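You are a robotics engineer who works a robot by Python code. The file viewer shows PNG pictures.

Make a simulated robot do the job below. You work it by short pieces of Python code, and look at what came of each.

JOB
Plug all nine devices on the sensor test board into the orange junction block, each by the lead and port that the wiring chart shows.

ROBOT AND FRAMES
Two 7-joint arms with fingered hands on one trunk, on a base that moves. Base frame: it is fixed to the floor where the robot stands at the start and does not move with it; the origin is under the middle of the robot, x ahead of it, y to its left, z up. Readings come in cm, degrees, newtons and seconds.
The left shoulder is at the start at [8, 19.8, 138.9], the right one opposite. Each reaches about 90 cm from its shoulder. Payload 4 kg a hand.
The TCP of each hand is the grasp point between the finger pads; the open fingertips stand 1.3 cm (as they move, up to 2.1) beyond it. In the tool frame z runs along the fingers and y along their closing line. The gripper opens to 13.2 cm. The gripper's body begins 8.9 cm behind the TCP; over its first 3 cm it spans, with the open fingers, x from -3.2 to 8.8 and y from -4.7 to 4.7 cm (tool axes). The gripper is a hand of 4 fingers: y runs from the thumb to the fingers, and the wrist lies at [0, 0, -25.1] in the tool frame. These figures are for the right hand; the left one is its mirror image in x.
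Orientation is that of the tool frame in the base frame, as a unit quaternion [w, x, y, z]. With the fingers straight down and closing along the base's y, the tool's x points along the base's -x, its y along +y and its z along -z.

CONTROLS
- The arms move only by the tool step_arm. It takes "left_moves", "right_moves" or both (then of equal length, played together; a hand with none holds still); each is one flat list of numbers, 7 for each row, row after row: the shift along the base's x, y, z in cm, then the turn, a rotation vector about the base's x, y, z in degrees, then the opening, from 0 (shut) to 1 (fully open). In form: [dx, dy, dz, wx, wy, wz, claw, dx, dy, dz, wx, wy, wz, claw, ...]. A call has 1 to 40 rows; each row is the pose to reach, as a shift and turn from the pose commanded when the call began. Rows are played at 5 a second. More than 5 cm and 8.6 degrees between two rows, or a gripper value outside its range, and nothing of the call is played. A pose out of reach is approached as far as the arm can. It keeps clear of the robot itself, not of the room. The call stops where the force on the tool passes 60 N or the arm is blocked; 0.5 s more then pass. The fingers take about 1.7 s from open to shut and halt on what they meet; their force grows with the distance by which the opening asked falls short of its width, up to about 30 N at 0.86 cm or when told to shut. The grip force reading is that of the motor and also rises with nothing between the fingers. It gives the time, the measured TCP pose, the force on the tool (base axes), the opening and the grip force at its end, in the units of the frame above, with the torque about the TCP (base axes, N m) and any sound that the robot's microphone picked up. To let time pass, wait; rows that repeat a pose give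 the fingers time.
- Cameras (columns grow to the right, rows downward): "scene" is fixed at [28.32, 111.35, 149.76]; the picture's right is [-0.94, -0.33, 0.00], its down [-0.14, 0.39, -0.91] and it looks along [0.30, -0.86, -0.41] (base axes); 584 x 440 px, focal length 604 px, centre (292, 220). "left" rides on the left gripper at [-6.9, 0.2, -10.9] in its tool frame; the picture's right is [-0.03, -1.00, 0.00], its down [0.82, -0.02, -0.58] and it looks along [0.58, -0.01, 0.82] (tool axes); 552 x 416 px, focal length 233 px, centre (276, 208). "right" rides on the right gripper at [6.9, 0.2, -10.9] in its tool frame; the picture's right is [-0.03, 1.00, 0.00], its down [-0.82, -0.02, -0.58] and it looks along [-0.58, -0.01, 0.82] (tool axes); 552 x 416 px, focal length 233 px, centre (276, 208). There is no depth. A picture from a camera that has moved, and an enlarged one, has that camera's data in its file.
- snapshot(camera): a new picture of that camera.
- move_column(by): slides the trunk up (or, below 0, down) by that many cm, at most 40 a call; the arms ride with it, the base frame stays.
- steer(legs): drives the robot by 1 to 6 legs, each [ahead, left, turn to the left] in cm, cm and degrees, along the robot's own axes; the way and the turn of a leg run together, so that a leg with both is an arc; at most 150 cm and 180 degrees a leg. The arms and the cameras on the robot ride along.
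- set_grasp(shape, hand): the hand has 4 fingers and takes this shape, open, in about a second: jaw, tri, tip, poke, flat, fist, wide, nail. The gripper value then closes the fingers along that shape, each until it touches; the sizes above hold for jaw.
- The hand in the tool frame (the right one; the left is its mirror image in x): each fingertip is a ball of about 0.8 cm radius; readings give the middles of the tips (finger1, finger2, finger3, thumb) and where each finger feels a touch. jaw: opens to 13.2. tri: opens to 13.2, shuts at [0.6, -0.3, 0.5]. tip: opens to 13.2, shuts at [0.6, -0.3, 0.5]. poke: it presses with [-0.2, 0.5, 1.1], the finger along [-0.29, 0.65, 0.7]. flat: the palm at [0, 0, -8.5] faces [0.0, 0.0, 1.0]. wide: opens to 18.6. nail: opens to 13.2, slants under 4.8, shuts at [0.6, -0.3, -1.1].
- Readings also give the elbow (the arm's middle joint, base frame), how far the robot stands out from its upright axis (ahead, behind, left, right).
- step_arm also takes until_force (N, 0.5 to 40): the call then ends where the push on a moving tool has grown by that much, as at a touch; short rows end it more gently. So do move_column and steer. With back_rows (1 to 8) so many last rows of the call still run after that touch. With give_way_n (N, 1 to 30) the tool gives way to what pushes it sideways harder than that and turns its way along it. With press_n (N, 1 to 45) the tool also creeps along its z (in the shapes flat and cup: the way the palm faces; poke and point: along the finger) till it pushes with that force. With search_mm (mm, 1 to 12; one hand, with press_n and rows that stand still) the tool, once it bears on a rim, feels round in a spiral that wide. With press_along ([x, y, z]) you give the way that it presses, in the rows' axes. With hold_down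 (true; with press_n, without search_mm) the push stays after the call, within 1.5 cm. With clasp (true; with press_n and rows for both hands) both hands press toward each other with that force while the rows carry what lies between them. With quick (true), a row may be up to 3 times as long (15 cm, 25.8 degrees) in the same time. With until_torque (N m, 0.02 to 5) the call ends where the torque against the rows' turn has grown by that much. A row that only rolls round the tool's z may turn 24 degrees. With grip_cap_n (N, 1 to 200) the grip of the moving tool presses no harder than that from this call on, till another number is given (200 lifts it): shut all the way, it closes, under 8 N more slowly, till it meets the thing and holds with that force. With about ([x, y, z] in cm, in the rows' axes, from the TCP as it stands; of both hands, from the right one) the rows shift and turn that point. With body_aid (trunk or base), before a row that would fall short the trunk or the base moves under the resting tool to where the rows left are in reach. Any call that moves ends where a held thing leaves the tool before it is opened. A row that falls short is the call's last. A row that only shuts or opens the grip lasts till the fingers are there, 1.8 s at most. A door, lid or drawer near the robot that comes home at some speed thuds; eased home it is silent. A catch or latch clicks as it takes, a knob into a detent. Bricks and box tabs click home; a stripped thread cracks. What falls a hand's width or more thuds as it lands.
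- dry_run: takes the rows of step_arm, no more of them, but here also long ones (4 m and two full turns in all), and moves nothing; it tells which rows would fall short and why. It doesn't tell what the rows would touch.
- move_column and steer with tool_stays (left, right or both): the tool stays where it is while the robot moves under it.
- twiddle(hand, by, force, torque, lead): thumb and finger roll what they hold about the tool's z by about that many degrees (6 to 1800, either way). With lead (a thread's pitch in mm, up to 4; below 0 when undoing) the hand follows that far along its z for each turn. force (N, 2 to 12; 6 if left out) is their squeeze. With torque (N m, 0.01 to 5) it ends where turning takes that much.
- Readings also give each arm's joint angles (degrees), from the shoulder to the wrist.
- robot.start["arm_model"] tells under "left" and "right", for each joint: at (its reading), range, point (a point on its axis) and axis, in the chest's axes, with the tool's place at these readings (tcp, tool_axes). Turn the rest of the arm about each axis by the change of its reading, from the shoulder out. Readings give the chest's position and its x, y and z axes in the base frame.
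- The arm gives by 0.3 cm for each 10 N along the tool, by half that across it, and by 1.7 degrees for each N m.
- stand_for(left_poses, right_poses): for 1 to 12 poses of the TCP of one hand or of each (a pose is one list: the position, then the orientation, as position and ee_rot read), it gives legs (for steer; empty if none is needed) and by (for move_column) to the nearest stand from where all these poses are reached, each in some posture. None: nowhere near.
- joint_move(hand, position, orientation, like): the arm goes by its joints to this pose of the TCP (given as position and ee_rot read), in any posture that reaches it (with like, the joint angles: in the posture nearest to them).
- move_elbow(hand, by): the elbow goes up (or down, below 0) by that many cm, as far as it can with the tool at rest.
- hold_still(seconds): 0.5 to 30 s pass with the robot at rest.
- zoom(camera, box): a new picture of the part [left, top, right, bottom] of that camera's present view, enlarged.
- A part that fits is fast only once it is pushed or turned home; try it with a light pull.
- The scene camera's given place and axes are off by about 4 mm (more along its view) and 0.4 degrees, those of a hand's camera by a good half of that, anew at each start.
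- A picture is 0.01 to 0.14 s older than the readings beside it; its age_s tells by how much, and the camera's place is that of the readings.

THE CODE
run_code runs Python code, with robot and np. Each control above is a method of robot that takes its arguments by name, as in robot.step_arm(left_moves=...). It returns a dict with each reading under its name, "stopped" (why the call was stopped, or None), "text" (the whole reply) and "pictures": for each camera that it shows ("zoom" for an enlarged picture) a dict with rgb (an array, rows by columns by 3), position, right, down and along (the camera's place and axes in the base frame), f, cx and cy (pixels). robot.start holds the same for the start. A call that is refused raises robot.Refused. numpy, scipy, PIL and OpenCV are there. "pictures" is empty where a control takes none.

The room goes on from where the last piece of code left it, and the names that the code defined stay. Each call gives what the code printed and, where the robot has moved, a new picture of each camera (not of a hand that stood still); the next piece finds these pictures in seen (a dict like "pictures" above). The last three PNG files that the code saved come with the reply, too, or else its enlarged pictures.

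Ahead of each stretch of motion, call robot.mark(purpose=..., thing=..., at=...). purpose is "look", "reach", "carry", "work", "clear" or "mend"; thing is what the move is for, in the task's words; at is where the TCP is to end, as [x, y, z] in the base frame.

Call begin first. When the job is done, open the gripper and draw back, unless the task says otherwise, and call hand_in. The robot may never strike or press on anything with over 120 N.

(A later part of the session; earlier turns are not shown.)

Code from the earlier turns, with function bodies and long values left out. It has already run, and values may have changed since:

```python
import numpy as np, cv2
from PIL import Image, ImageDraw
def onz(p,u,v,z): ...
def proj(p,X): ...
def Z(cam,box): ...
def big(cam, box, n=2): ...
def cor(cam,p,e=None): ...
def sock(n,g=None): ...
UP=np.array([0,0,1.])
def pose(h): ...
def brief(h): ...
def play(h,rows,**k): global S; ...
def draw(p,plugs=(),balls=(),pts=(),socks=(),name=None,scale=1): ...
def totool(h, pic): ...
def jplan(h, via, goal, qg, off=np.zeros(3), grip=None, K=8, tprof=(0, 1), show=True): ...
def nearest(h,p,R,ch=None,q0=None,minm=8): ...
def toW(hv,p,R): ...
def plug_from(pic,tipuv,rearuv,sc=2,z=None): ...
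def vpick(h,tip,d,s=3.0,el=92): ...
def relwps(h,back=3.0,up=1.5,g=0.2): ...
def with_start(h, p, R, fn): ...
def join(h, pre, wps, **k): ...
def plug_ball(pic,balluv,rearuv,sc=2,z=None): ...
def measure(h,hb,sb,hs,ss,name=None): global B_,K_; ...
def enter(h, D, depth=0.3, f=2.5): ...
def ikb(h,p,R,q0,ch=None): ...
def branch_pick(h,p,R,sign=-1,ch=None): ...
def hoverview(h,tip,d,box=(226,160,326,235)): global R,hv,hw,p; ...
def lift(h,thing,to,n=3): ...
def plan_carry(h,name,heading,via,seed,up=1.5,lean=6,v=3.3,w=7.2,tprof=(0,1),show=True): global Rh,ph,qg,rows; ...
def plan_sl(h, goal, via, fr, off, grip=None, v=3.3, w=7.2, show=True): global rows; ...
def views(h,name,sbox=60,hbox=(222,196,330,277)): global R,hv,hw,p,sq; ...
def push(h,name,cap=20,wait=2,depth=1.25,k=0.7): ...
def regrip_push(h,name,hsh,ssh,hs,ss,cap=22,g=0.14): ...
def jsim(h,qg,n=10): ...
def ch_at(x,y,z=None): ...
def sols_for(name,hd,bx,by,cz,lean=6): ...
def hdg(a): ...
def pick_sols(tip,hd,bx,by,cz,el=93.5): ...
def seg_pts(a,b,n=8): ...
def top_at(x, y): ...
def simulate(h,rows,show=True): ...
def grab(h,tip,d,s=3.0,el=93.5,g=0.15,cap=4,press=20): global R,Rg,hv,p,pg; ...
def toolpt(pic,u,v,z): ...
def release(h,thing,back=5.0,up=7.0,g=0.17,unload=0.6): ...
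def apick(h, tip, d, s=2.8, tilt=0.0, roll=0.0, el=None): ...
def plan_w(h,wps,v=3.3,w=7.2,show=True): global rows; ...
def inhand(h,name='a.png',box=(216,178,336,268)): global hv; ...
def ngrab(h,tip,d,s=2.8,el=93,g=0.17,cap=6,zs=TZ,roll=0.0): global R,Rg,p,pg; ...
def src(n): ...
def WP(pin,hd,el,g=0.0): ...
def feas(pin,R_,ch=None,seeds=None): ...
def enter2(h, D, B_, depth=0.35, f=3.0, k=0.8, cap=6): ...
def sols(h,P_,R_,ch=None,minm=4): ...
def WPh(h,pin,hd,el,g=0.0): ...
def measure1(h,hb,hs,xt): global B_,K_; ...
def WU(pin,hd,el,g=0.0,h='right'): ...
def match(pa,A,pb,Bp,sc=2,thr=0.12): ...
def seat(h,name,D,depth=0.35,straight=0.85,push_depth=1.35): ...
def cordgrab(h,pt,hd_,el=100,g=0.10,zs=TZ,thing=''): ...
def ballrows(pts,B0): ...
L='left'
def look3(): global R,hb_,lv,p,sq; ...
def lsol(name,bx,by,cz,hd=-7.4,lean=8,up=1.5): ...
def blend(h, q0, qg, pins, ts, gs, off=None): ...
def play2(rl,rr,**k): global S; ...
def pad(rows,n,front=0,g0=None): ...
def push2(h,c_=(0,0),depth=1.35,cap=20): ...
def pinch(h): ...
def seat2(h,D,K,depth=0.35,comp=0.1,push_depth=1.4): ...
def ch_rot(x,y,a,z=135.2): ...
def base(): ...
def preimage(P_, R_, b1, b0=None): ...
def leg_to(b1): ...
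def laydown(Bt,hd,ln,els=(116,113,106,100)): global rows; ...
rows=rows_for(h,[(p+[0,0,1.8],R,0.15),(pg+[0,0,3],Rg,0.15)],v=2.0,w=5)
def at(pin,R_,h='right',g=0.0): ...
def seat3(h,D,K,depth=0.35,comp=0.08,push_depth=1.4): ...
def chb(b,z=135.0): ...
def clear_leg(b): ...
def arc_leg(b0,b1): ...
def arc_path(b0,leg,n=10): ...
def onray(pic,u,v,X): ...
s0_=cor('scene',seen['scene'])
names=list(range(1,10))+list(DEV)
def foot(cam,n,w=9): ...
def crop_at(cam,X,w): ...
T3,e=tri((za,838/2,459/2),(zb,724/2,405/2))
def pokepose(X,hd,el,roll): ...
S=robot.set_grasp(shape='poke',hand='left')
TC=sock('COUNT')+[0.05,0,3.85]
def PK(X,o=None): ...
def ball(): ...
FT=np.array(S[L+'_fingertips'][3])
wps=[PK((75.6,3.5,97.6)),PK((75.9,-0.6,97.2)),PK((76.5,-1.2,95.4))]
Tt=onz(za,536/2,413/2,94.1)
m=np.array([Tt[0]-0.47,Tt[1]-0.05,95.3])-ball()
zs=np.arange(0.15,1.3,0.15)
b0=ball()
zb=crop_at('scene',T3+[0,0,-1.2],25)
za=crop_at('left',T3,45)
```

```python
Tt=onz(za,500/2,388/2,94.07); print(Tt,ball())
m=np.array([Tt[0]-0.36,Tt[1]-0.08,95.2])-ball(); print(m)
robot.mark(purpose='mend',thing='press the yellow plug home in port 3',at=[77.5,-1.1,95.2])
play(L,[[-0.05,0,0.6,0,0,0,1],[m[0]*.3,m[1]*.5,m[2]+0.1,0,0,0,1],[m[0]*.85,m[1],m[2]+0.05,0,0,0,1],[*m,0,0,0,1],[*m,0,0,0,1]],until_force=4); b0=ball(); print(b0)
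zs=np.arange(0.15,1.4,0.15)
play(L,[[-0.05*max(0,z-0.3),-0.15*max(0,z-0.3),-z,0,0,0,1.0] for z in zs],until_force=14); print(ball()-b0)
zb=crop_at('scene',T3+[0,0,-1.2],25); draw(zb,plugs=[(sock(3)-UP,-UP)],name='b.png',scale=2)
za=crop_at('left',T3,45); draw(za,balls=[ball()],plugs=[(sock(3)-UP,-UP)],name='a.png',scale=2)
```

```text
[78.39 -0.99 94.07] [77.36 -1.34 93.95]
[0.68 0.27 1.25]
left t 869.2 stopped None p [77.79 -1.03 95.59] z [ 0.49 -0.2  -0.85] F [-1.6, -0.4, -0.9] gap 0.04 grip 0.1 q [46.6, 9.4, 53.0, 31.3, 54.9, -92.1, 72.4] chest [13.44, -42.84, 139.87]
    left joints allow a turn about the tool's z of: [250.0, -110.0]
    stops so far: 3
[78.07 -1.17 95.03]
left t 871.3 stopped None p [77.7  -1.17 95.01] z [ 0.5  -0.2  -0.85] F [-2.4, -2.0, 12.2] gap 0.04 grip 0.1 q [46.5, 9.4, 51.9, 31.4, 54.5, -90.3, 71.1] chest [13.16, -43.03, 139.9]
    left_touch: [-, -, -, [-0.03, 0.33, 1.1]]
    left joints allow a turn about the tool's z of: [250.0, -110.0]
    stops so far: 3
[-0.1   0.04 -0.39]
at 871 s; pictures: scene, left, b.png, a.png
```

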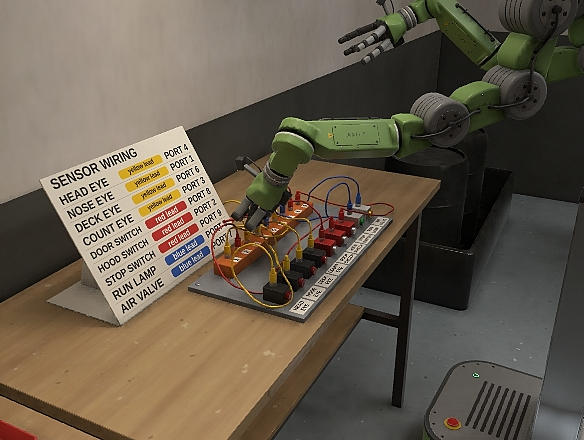

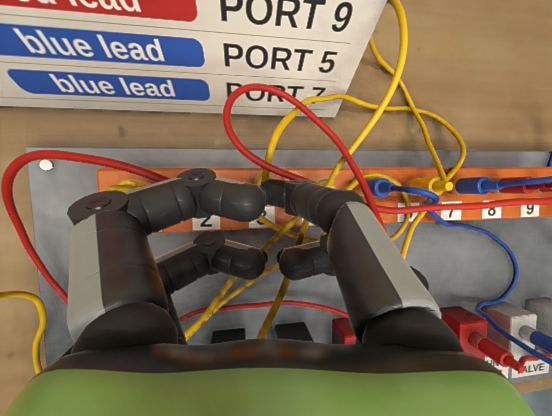

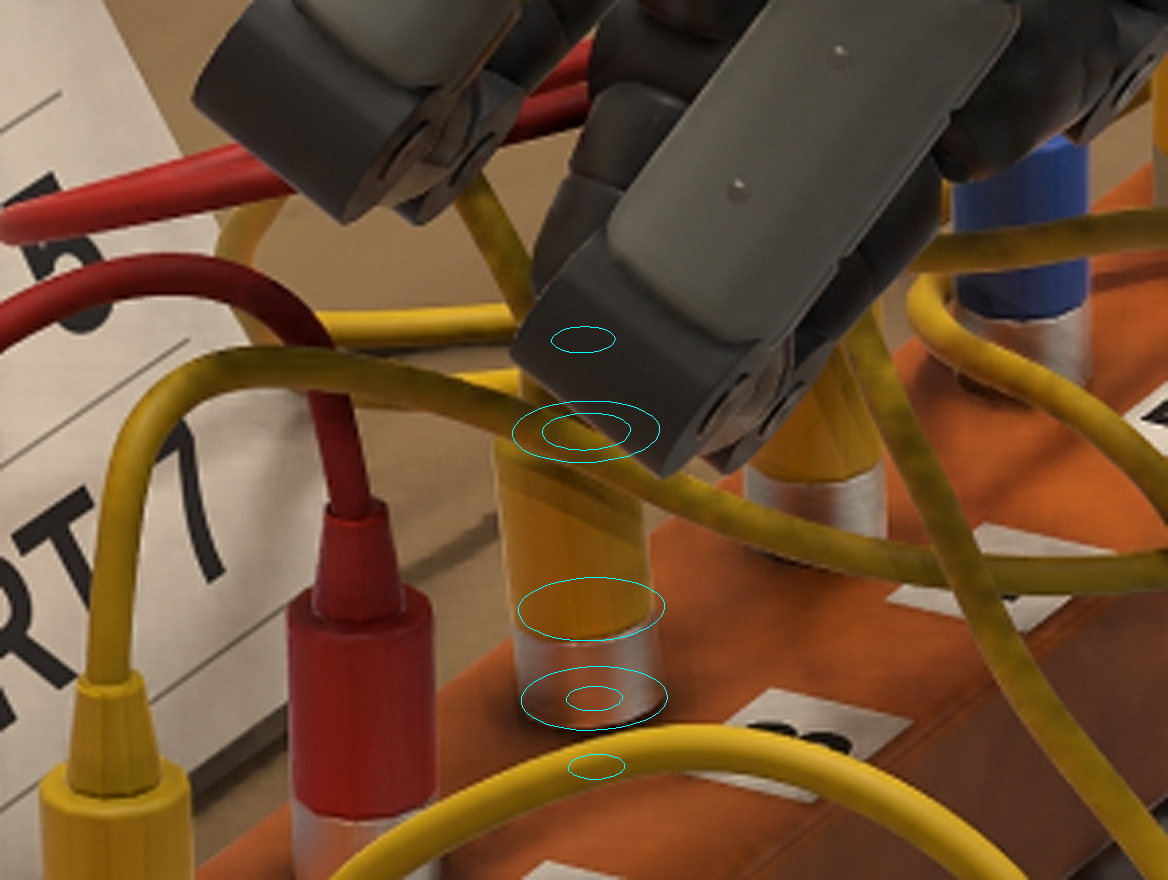

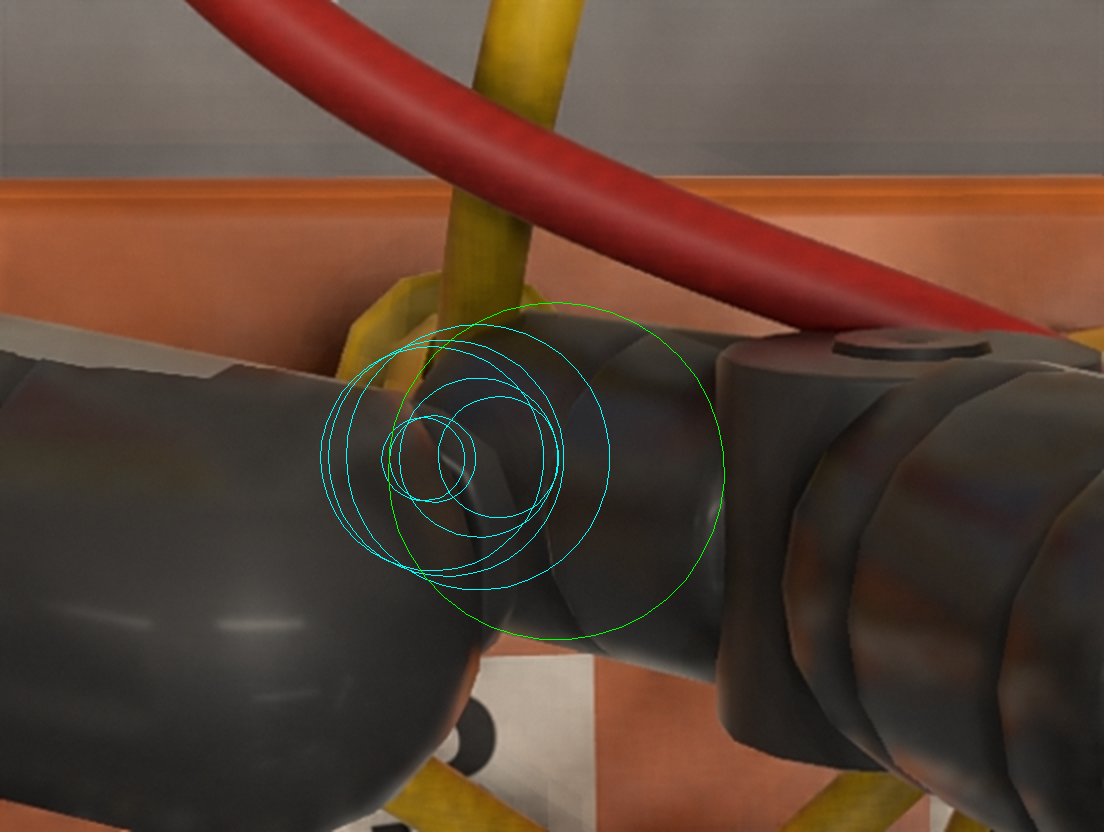

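```python
b0=ball()
play(L,[[-0.27*a,-0.1*a,-0.05*a,0,0,0,1.0] for a in (0.35,0.7,1,1)]); print(ball()-b0)
zb=crop_at('scene',T3+[0,0,-1.2],25); draw(zb,plugs=[(sock(3)-UP,-UP)],name='b.png',scale=2); draw(zb,name='c.png',scale=2)
```

```text
left t 872.6 stopped None p [77.4  -1.37 94.12] z [ 0.49 -0.21 -0.85] F [-0.6, -0.1, 0.2] gap 0.04 grip 0.1 q [46.5, 8.7, 51.8, 31.5, 54.3, -90.1, 70.9] chest [13.26, -42.91, 140.03]
    left_touch: [-, -, -, [-0.17, 0.28, 1.01]]
    left joints allow a turn about the tool's z of: [250.0, -110.0]
    stops so far: 3
[-0.34 -0.59 -0.98]
at 873 s; pictures: scene, left, b.png, c.png
```

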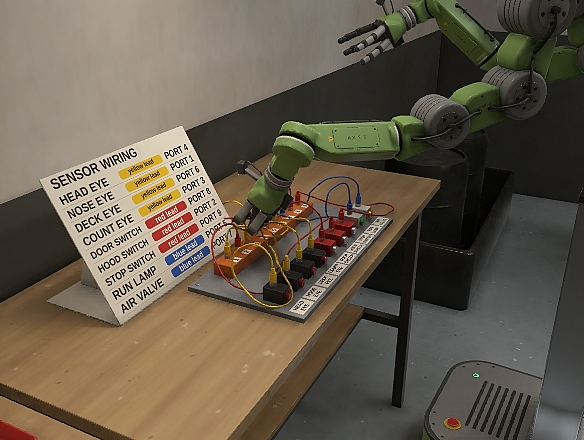

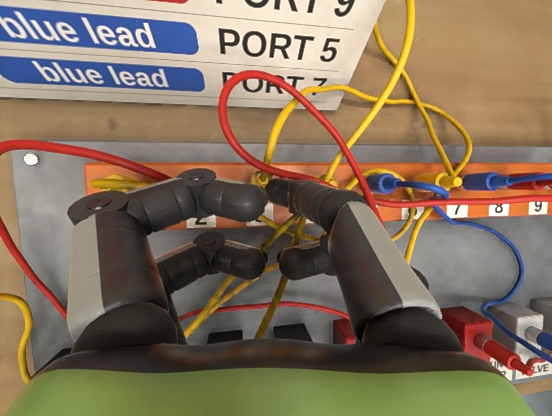

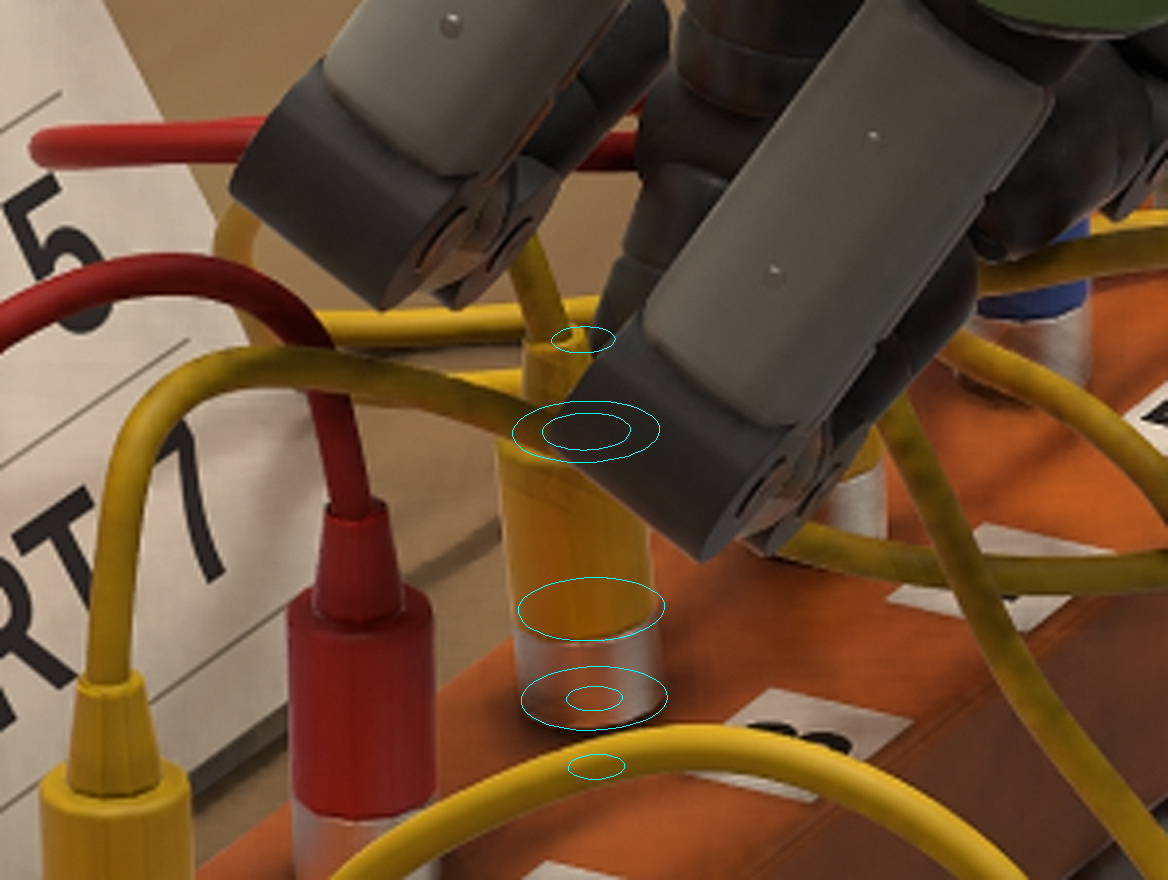

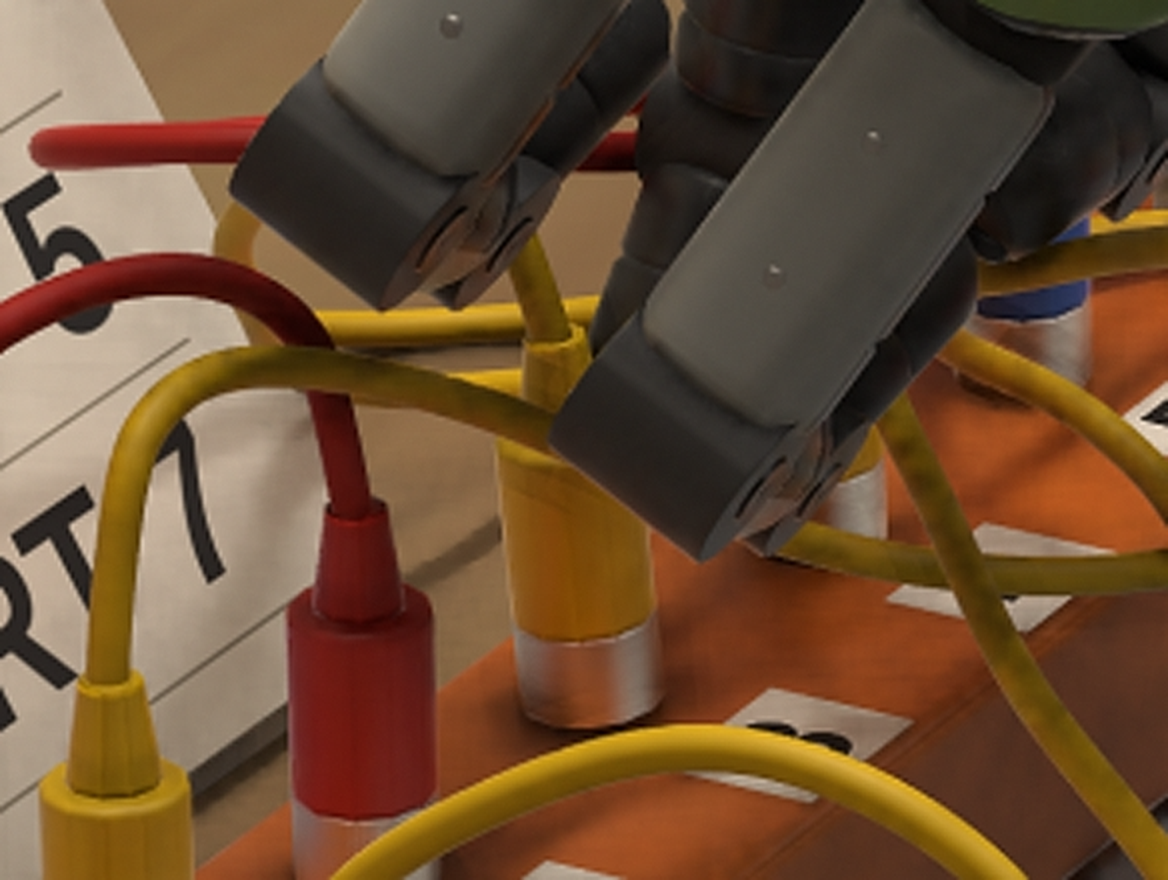

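```python
b0=ball(); robot.mark(purpose='mend',thing='yellow plug in the COUNT EYE: press it fully home',at=[62.7,-1.7,95.3])
wps=[PK(b0+[-0.6,0.2,1.6]),PK((74.5,-1.2,99)),PK((69,-1.5,102)),PK((62.5,-1.8,100.5)),PK((61.6,-1.85,97.5)),PK((61.8,-1.85,95.5))]
if plan_w(L,wps,v=2.2,show=False):
    play(L,rows); print(ball())
    zb=crop_at('scene',TC+[-1,0,-0.5],35); draw(zb,balls=[ball()],pts=[TC],name='b.png',scale=2)
    za=crop_at('left',TC,70); draw(za,balls=[ball()],pts=[TC],name='a.png',scale=2)
```

```text
13 rows every row is in reach
left t 875.7 stopped None p [61.34 -1.59 96.  ] z [ 0.5  -0.2  -0.85] F [-0.5, -0.3, -0.5] gap 0.04 grip 0.0 q [60.5, -28.9, 76.0, 52.2, 64.6, -107.1, 69.6] chest [13.29, -42.82, 139.39]
    left joints allow a turn about the tool's z of: [260.0, -110.0]
    stops so far: 3
[61.66 -1.7  95.63]
at 876 s; pictures: scene, left, b.png, a.png
```

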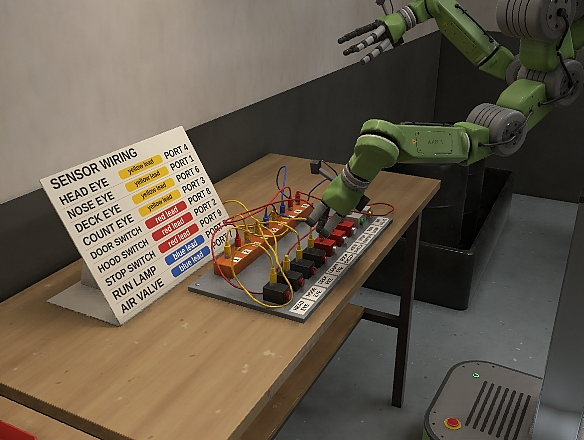

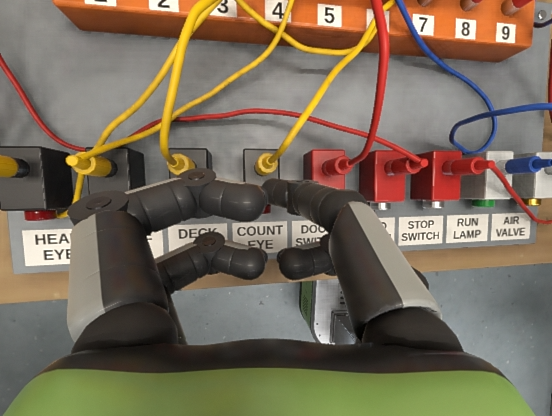

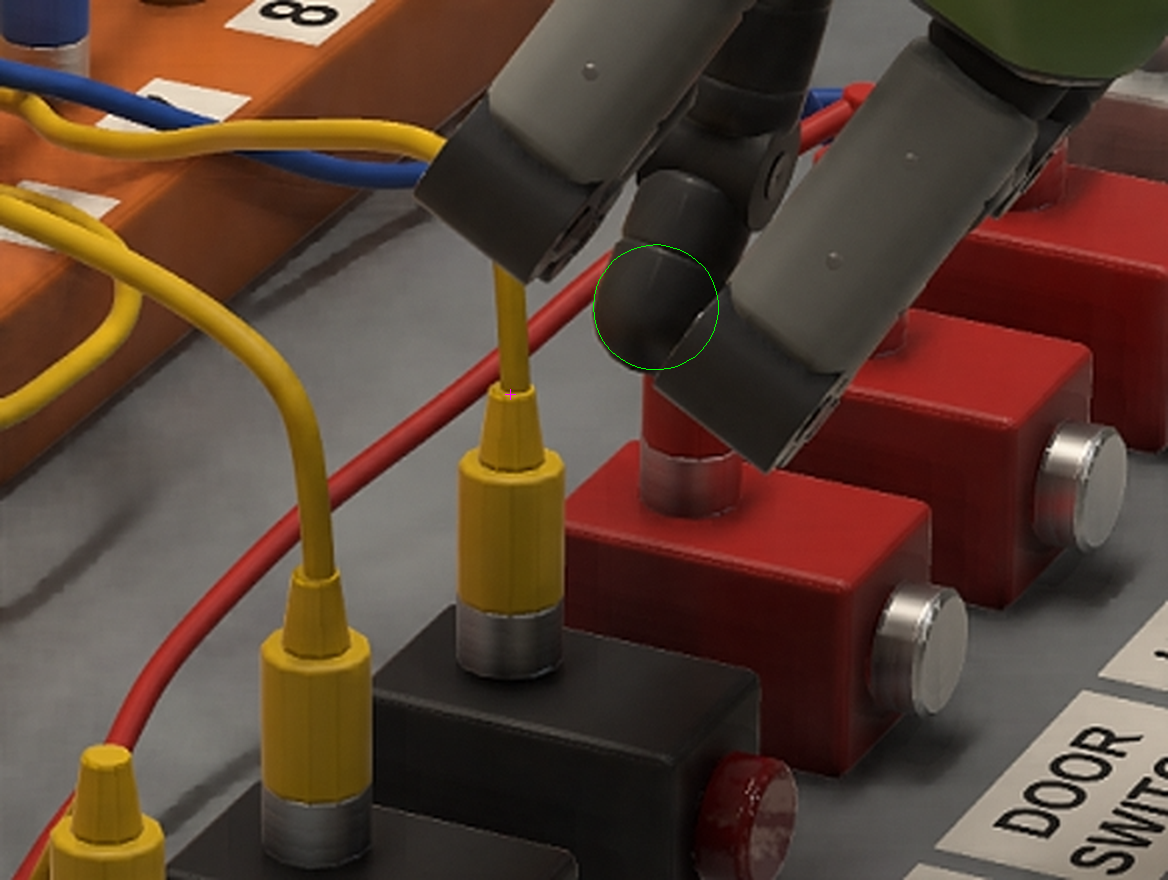

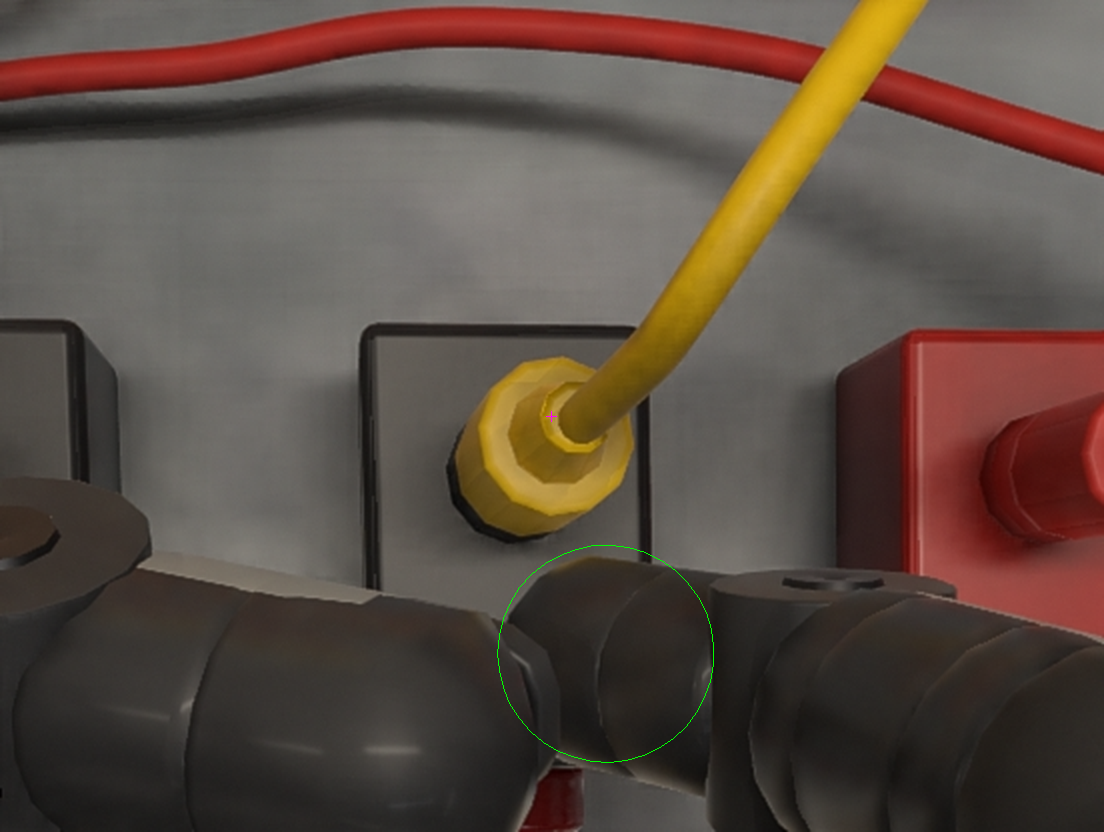

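```python
Tt=onz(za,577/2,417/2,94.12); print(Tt); m=np.array([Tt[0]-0.45,Tt[1]+0.02,95.3])-ball(); print(m)
robot.mark(purpose='work',thing='press the yellow plug home in the COUNT EYE',at=[62.8,-1.8,95.2])
play(L,[[m[0]*a,m[1]*b,m[2]*b,0,0,0,1.0] for a,b in ((0.4,0.6),(0.8,1),(1,1),(1,1))],until_force=4); b0=ball(); print(b0)
zs=np.arange(0.15,1.5,0.15)
play(L,[[-0.1*max(0,z-0.3),-0.12*max(0,z-0.3),-z,0,0,0,1.0] for z in zs],until_force=14); print(ball()-b0)
zb=crop_at('scene',TC+[0,0,-1.2],25); draw(zb,plugs=[(sock('COUNT')-UP,-UP)],name='b.png',scale=2)
za=crop_at('left',TC,45); draw(za,balls=[ball()],plugs=[(sock('COUNT')-UP,-UP)],name='a.png',scale=2)
```

```text
[63.57 -1.95 94.12]
[ 1.46 -0.23 -0.33]
left t 877.7 stopped None p [62.81 -1.81 95.69] z [ 0.5  -0.2  -0.85] F [-0.7, -0.3, 0.0] gap 0.04 grip 0.0 q [58.7, -26.4, 74.5, 50.6, 63.3, -105.2, 69.9] chest [13.25, -42.83, 139.4]
    left joints allow a turn about the tool's z of: [260.0, -110.0]
    stops so far: 3
[63.09 -1.86 95.16]
left t 880.2 stopped stopped in row 10 (left hand): the force on the tool changed by as much as was asked; the commanded pose now lies on the row's line, as far along as the tool got p [62.87 -1.62 95.27] z [ 0.5  -0.2  -0.84] F [-0.9, 0.9, 3.1] gap 0.04 grip 0.1 q [58.9, -26.3, 74.1, 50.6, 63.1, -104.4, 69.1] chest [13.24, -42.79, 139.39]
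    left_touch: [-, -, -, [-0.11, -0.22, 1.58]]
    left joints allow a turn about the tool's z of: [260.0, -110.0]
    stops so far: 3
    stopped in row 10 (left hand): the force on the tool changed by as much as was asked; the commanded pose now lies on the row's line, as far along as the tool got
[ 0.03  0.02 -0.34]
at 880 s; pictures: scene, left, b.png, a.png
```

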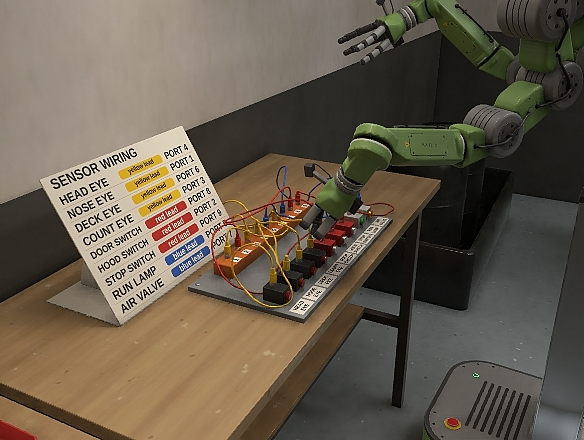

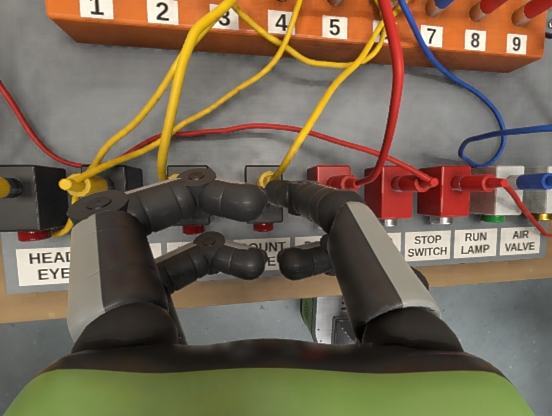

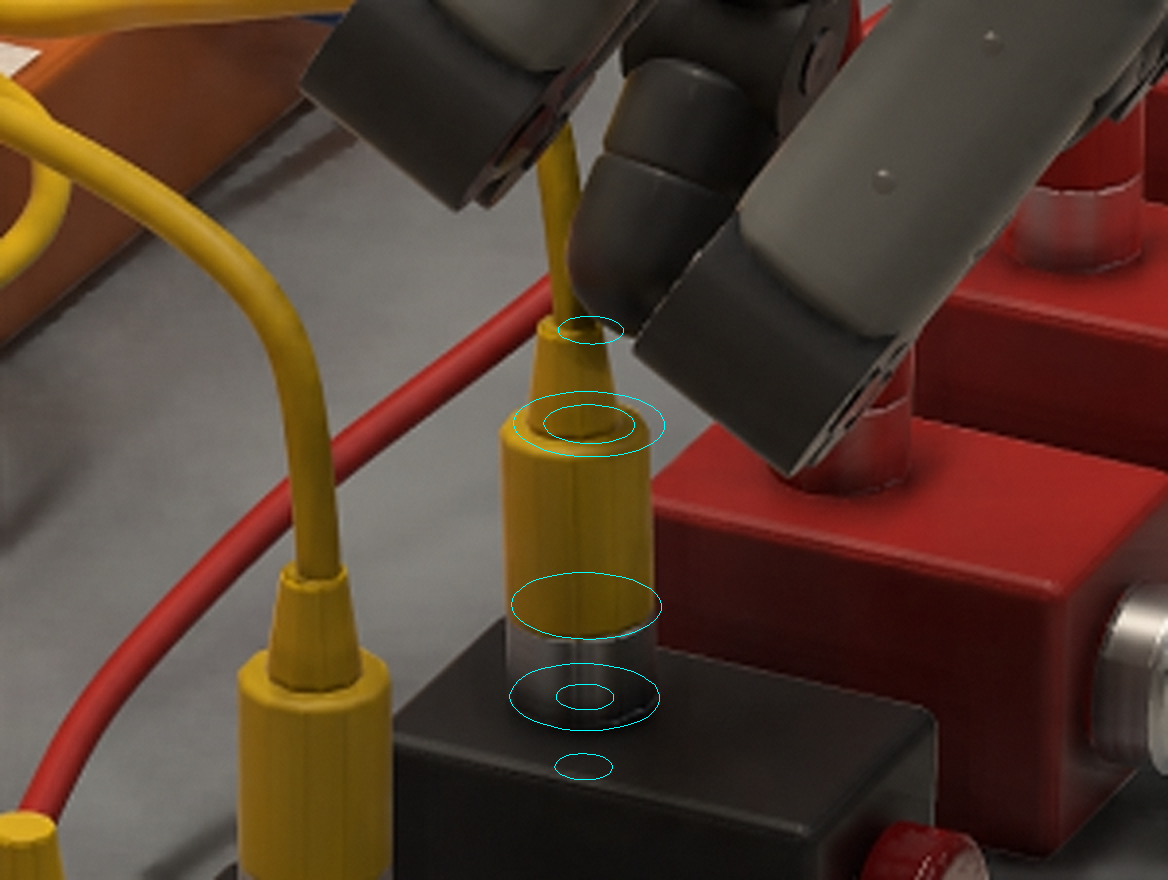

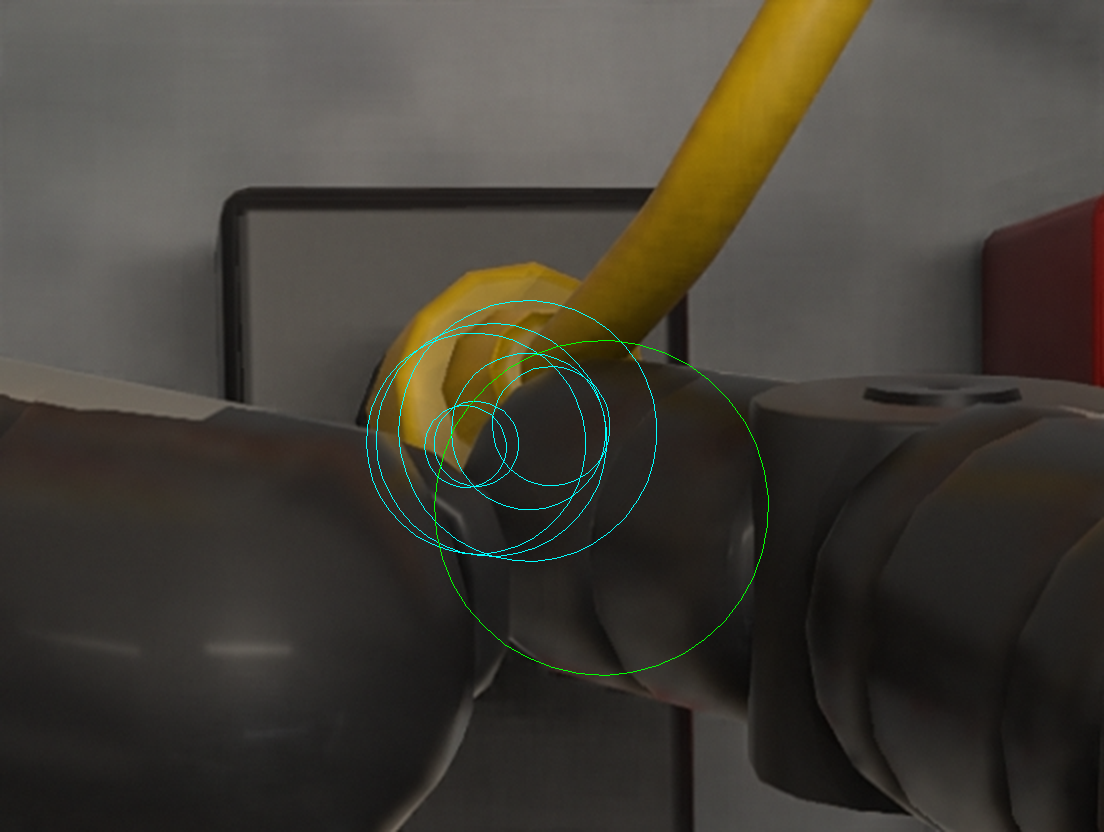

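```python
b0=ball()
wps=[PK(b0+[-0.4,0,1.3]),PK(b0+[-2.5,0.8,6]),WPh(L,(54,8,112),-12,28,1.0)]
if plan_w(L,wps,v=2.5,show=False):
    robot.mark(purpose='clear',thing='sensor test board',at=list(map(float,wps[-1][0])))
    play(L,rows); S=robot.set_grasp(shape='jaw',hand='left'); brief(L)
    tiles_=[]
    for n in names:
        u,v=proj(s0_,sock(n)+[0,0,1.7]); z=cor('scene',Z('scene',[u-22,v-16.6,u+22,v+16.6]))
        I=draw(z,plugs=[(sock(n)-UP*1.0,-UP)]); uu,vv=proj(z,sock(n)+[0,0,1.7])
        I=I.crop((int(uu-90),int(vv-170),int(uu+90),int(vv+170))); ImageDraw.Draw(I).text((4,4),str(n),fill='white'); tiles_.append(I)
    M=Image.new('RGB',(180*9,340*2))
    for i,I in enumerate(tiles_): M.paste(I,(180*(i%9),340*(i//9)))
    M.save('c.png')
    sb=cor('scene',big('scene',[190,160,400,330],3)); draw(sb,name='b.png')
    pl_,Rl=pose(L); lb=toW(totool(L,big(L,[170,40,520,300],3)),pl_,Rl); draw(lb,name='a.png')
```

```text
11 rows every row is in reach
left t 883.1 stopped None p [ 55.71   7.43 113.09] z [ 0.86 -0.19 -0.47] F [-0.8, -0.3, -0.5] gap 0.04 grip 0.0 q [86.9, -27.6, 84.6, 52.9, 104.2, -121.1, 60.0] chest [13.09, -42.75, 139.01]
    left joints allow a turn about the tool's z of: [250.0, -120.0]
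    stops so far: 3
left t 884.0 stopped None p [ 55.73   7.46 113.07] z [ 0.86 -0.19 -0.48] F [-0.3, -1.0, -0.6] gap 13.1 grip 0.0 q [86.9, -27.4, 84.5, 52.8, 104.1, -121.0, 60.0] chest [13.09, -42.77, 139.01]
    stops so far: 3
at 884 s; pictures: scene, left, c.png, b.png, a.png
```

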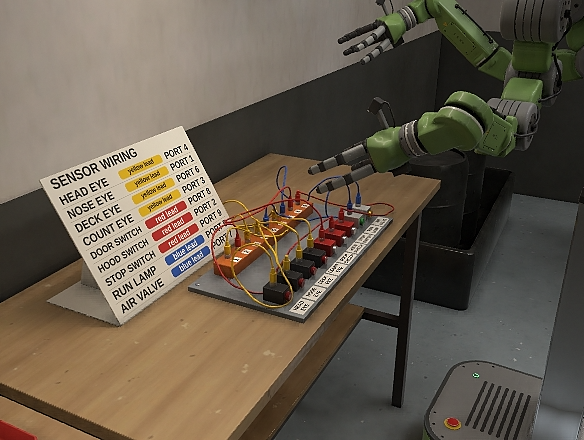

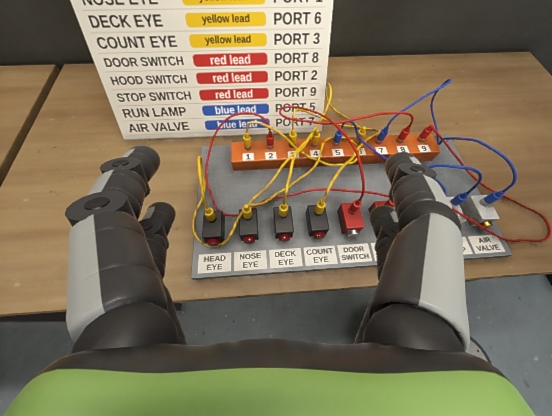

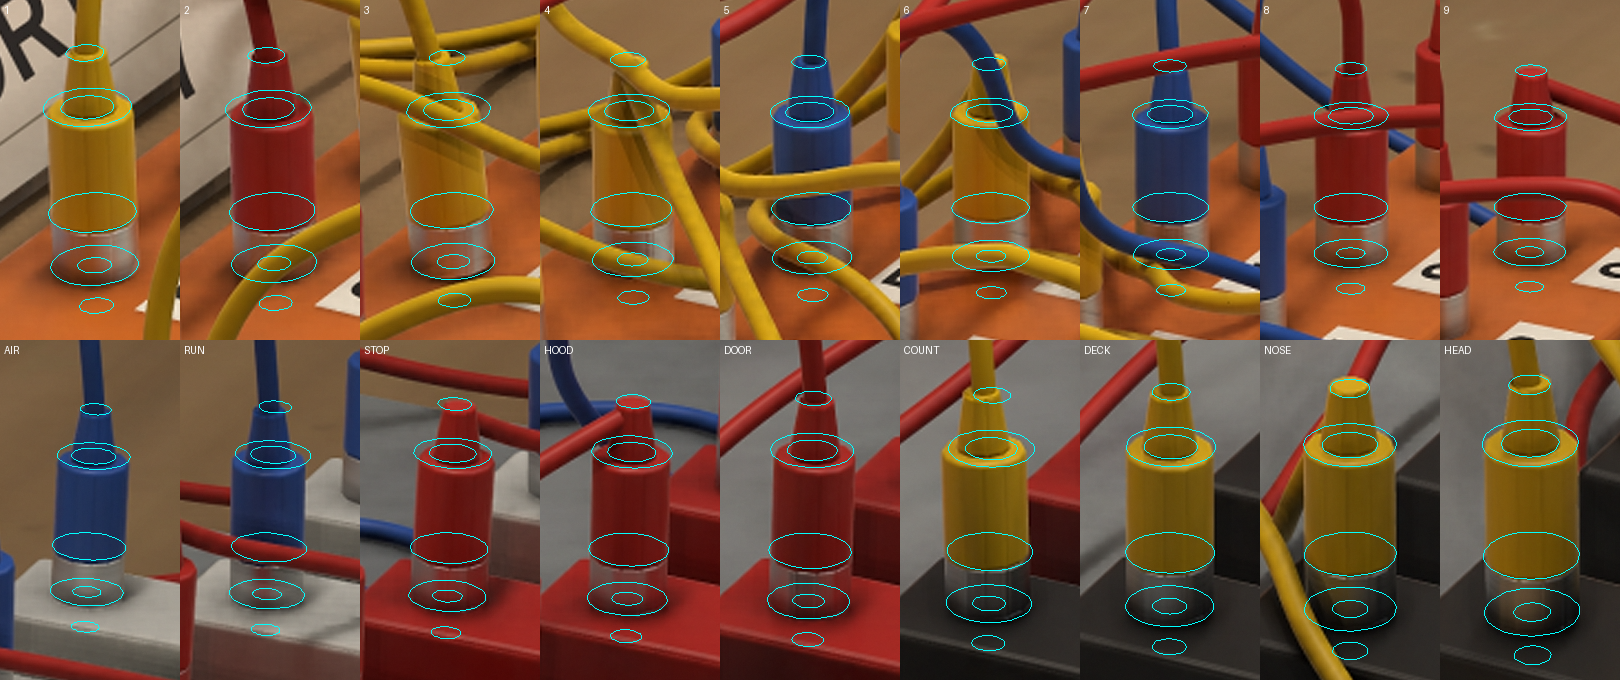

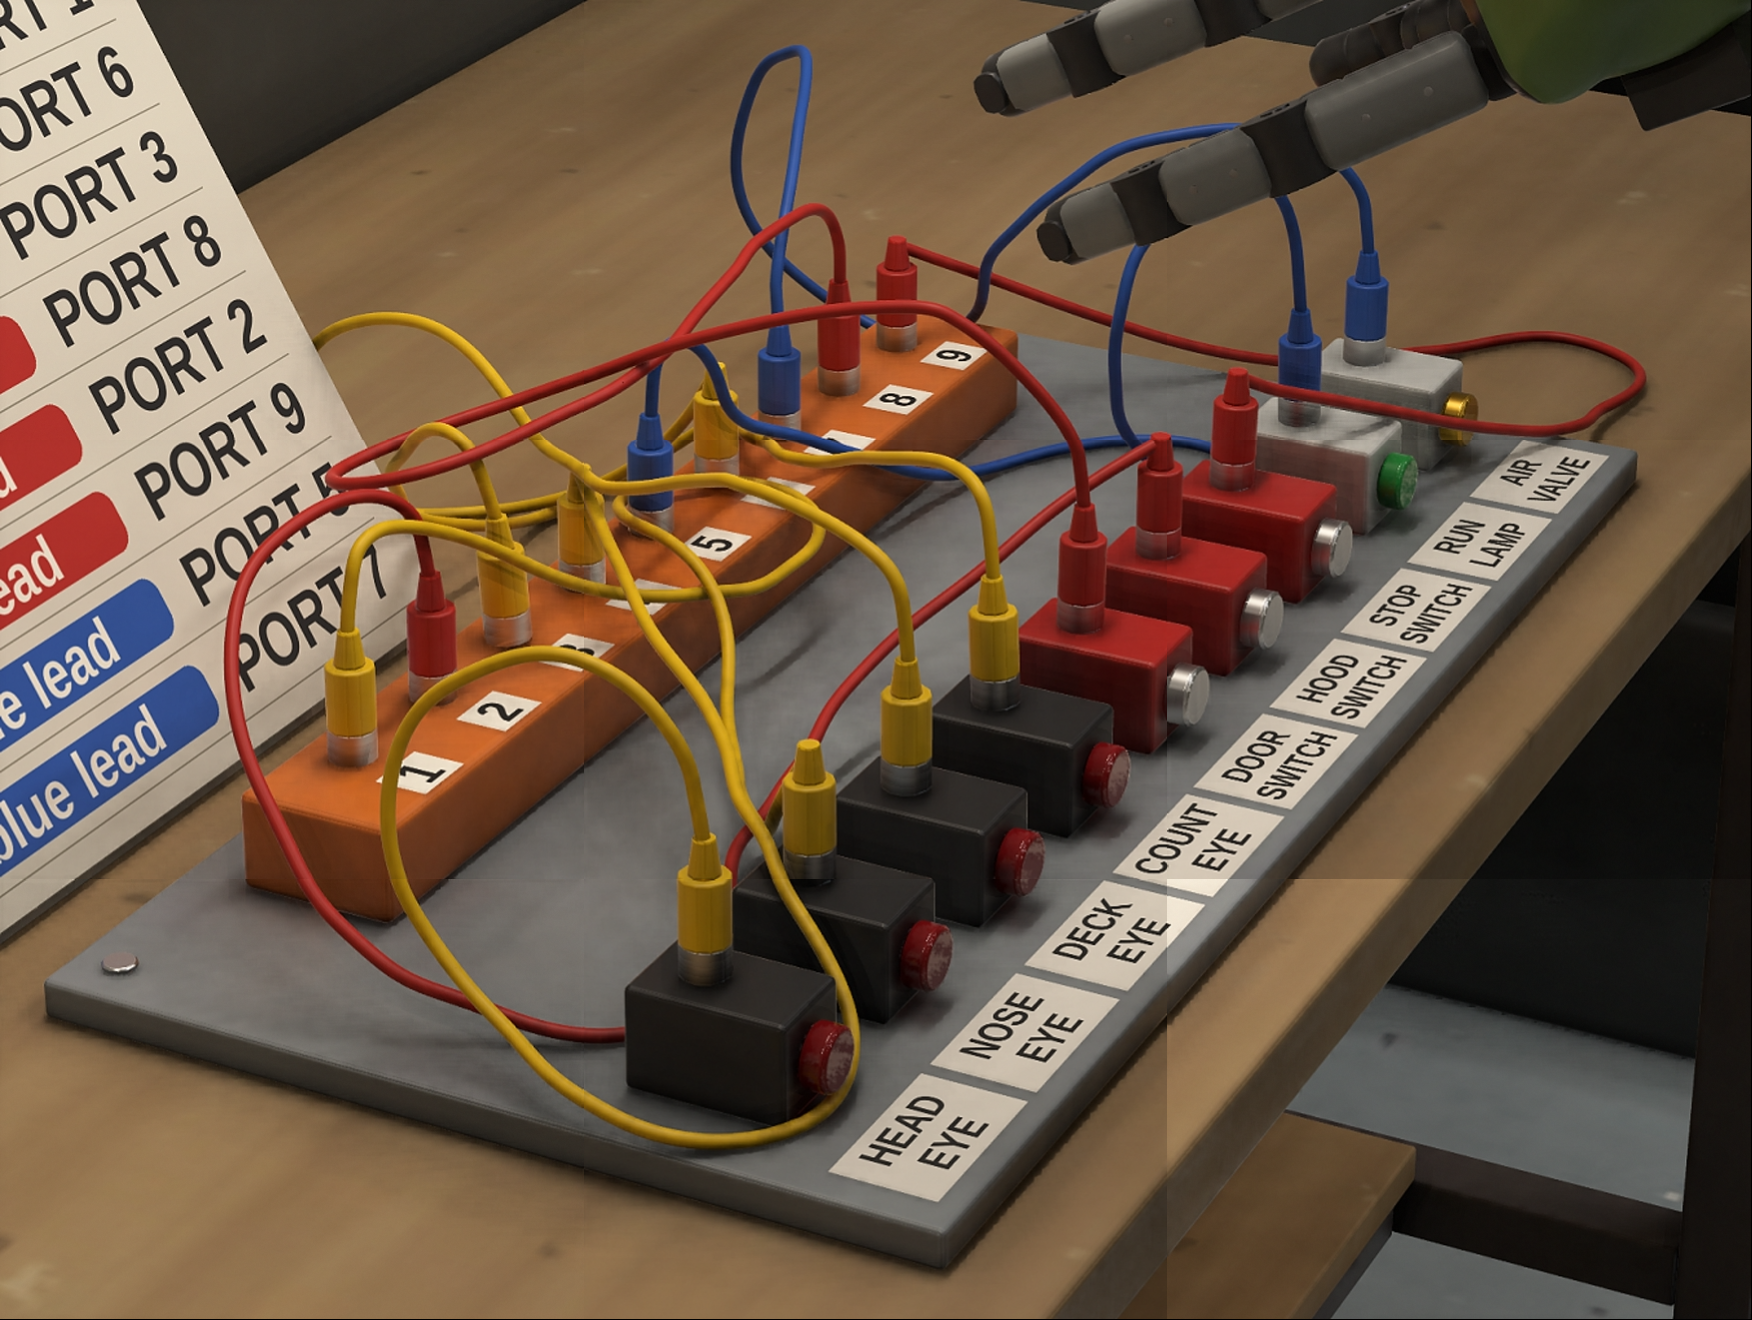

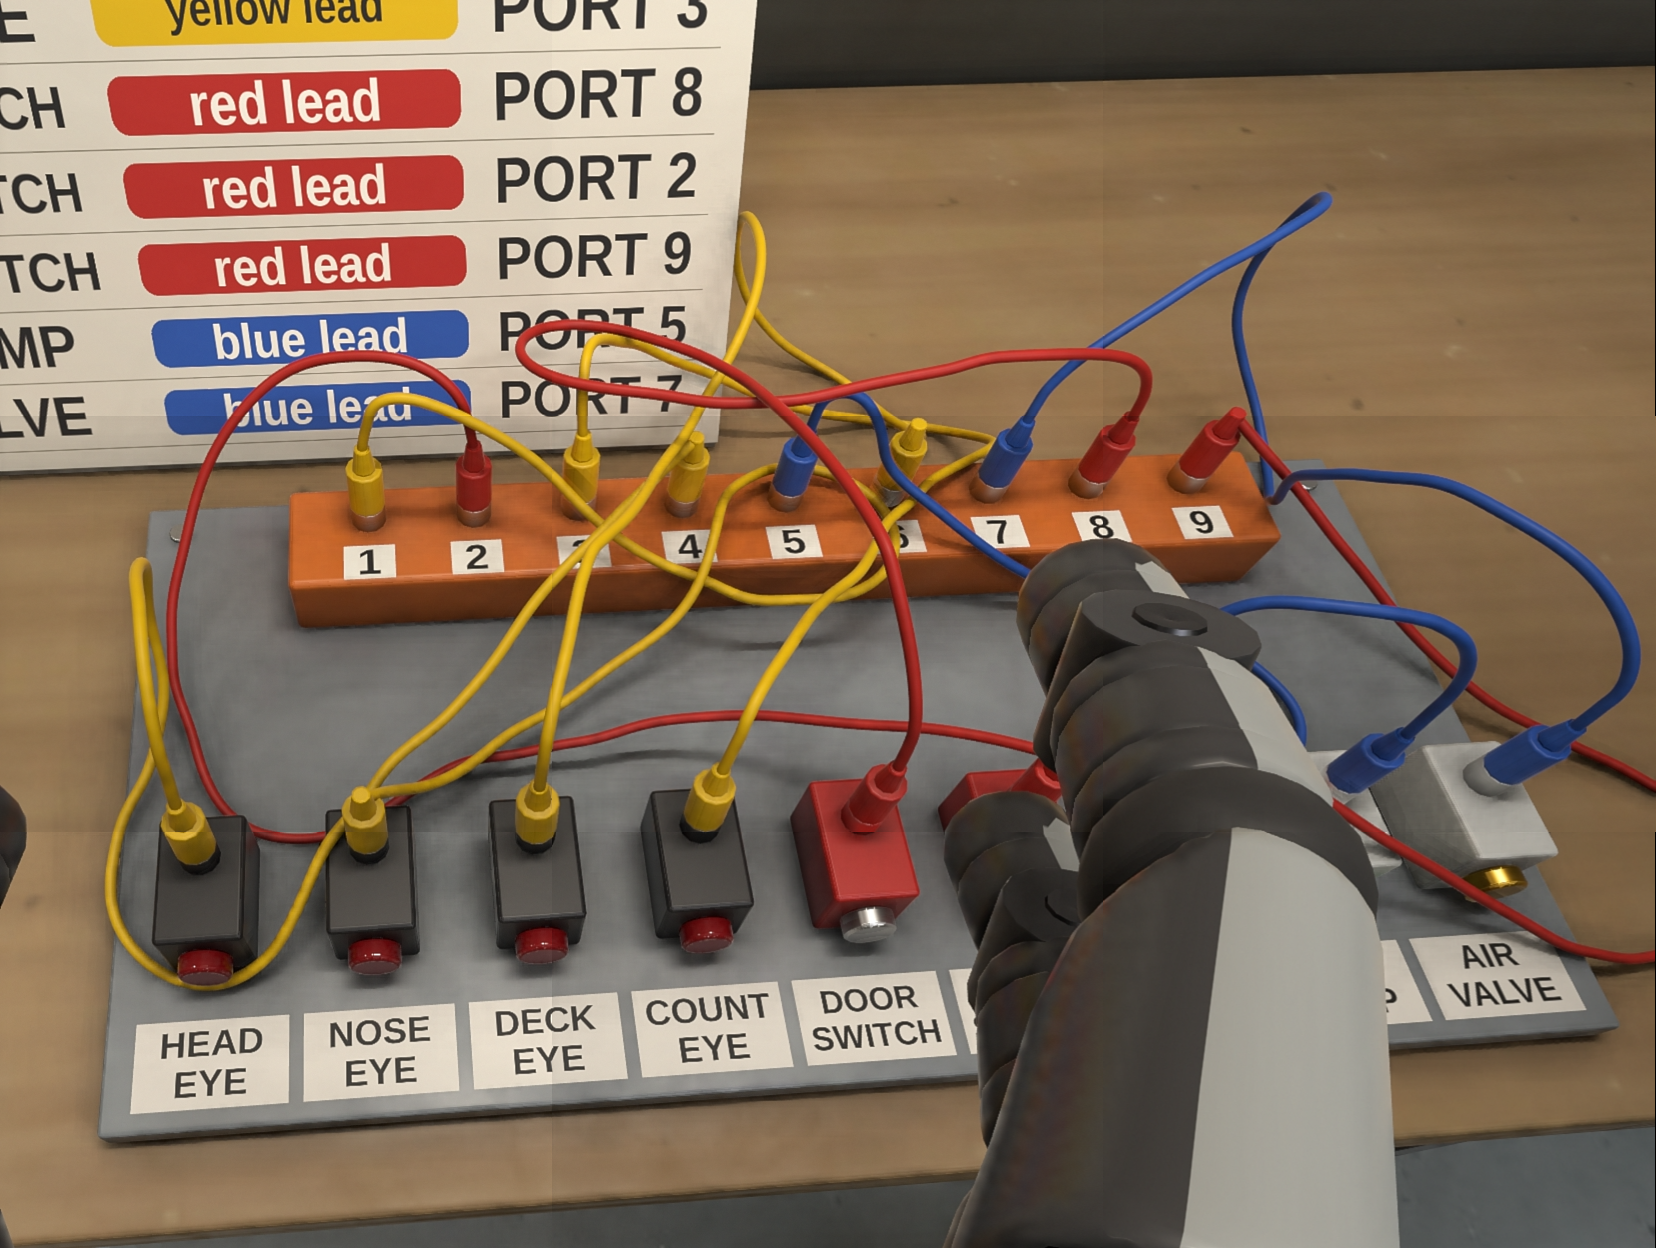

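Request:
hand_in()

```text
Handed in.
```

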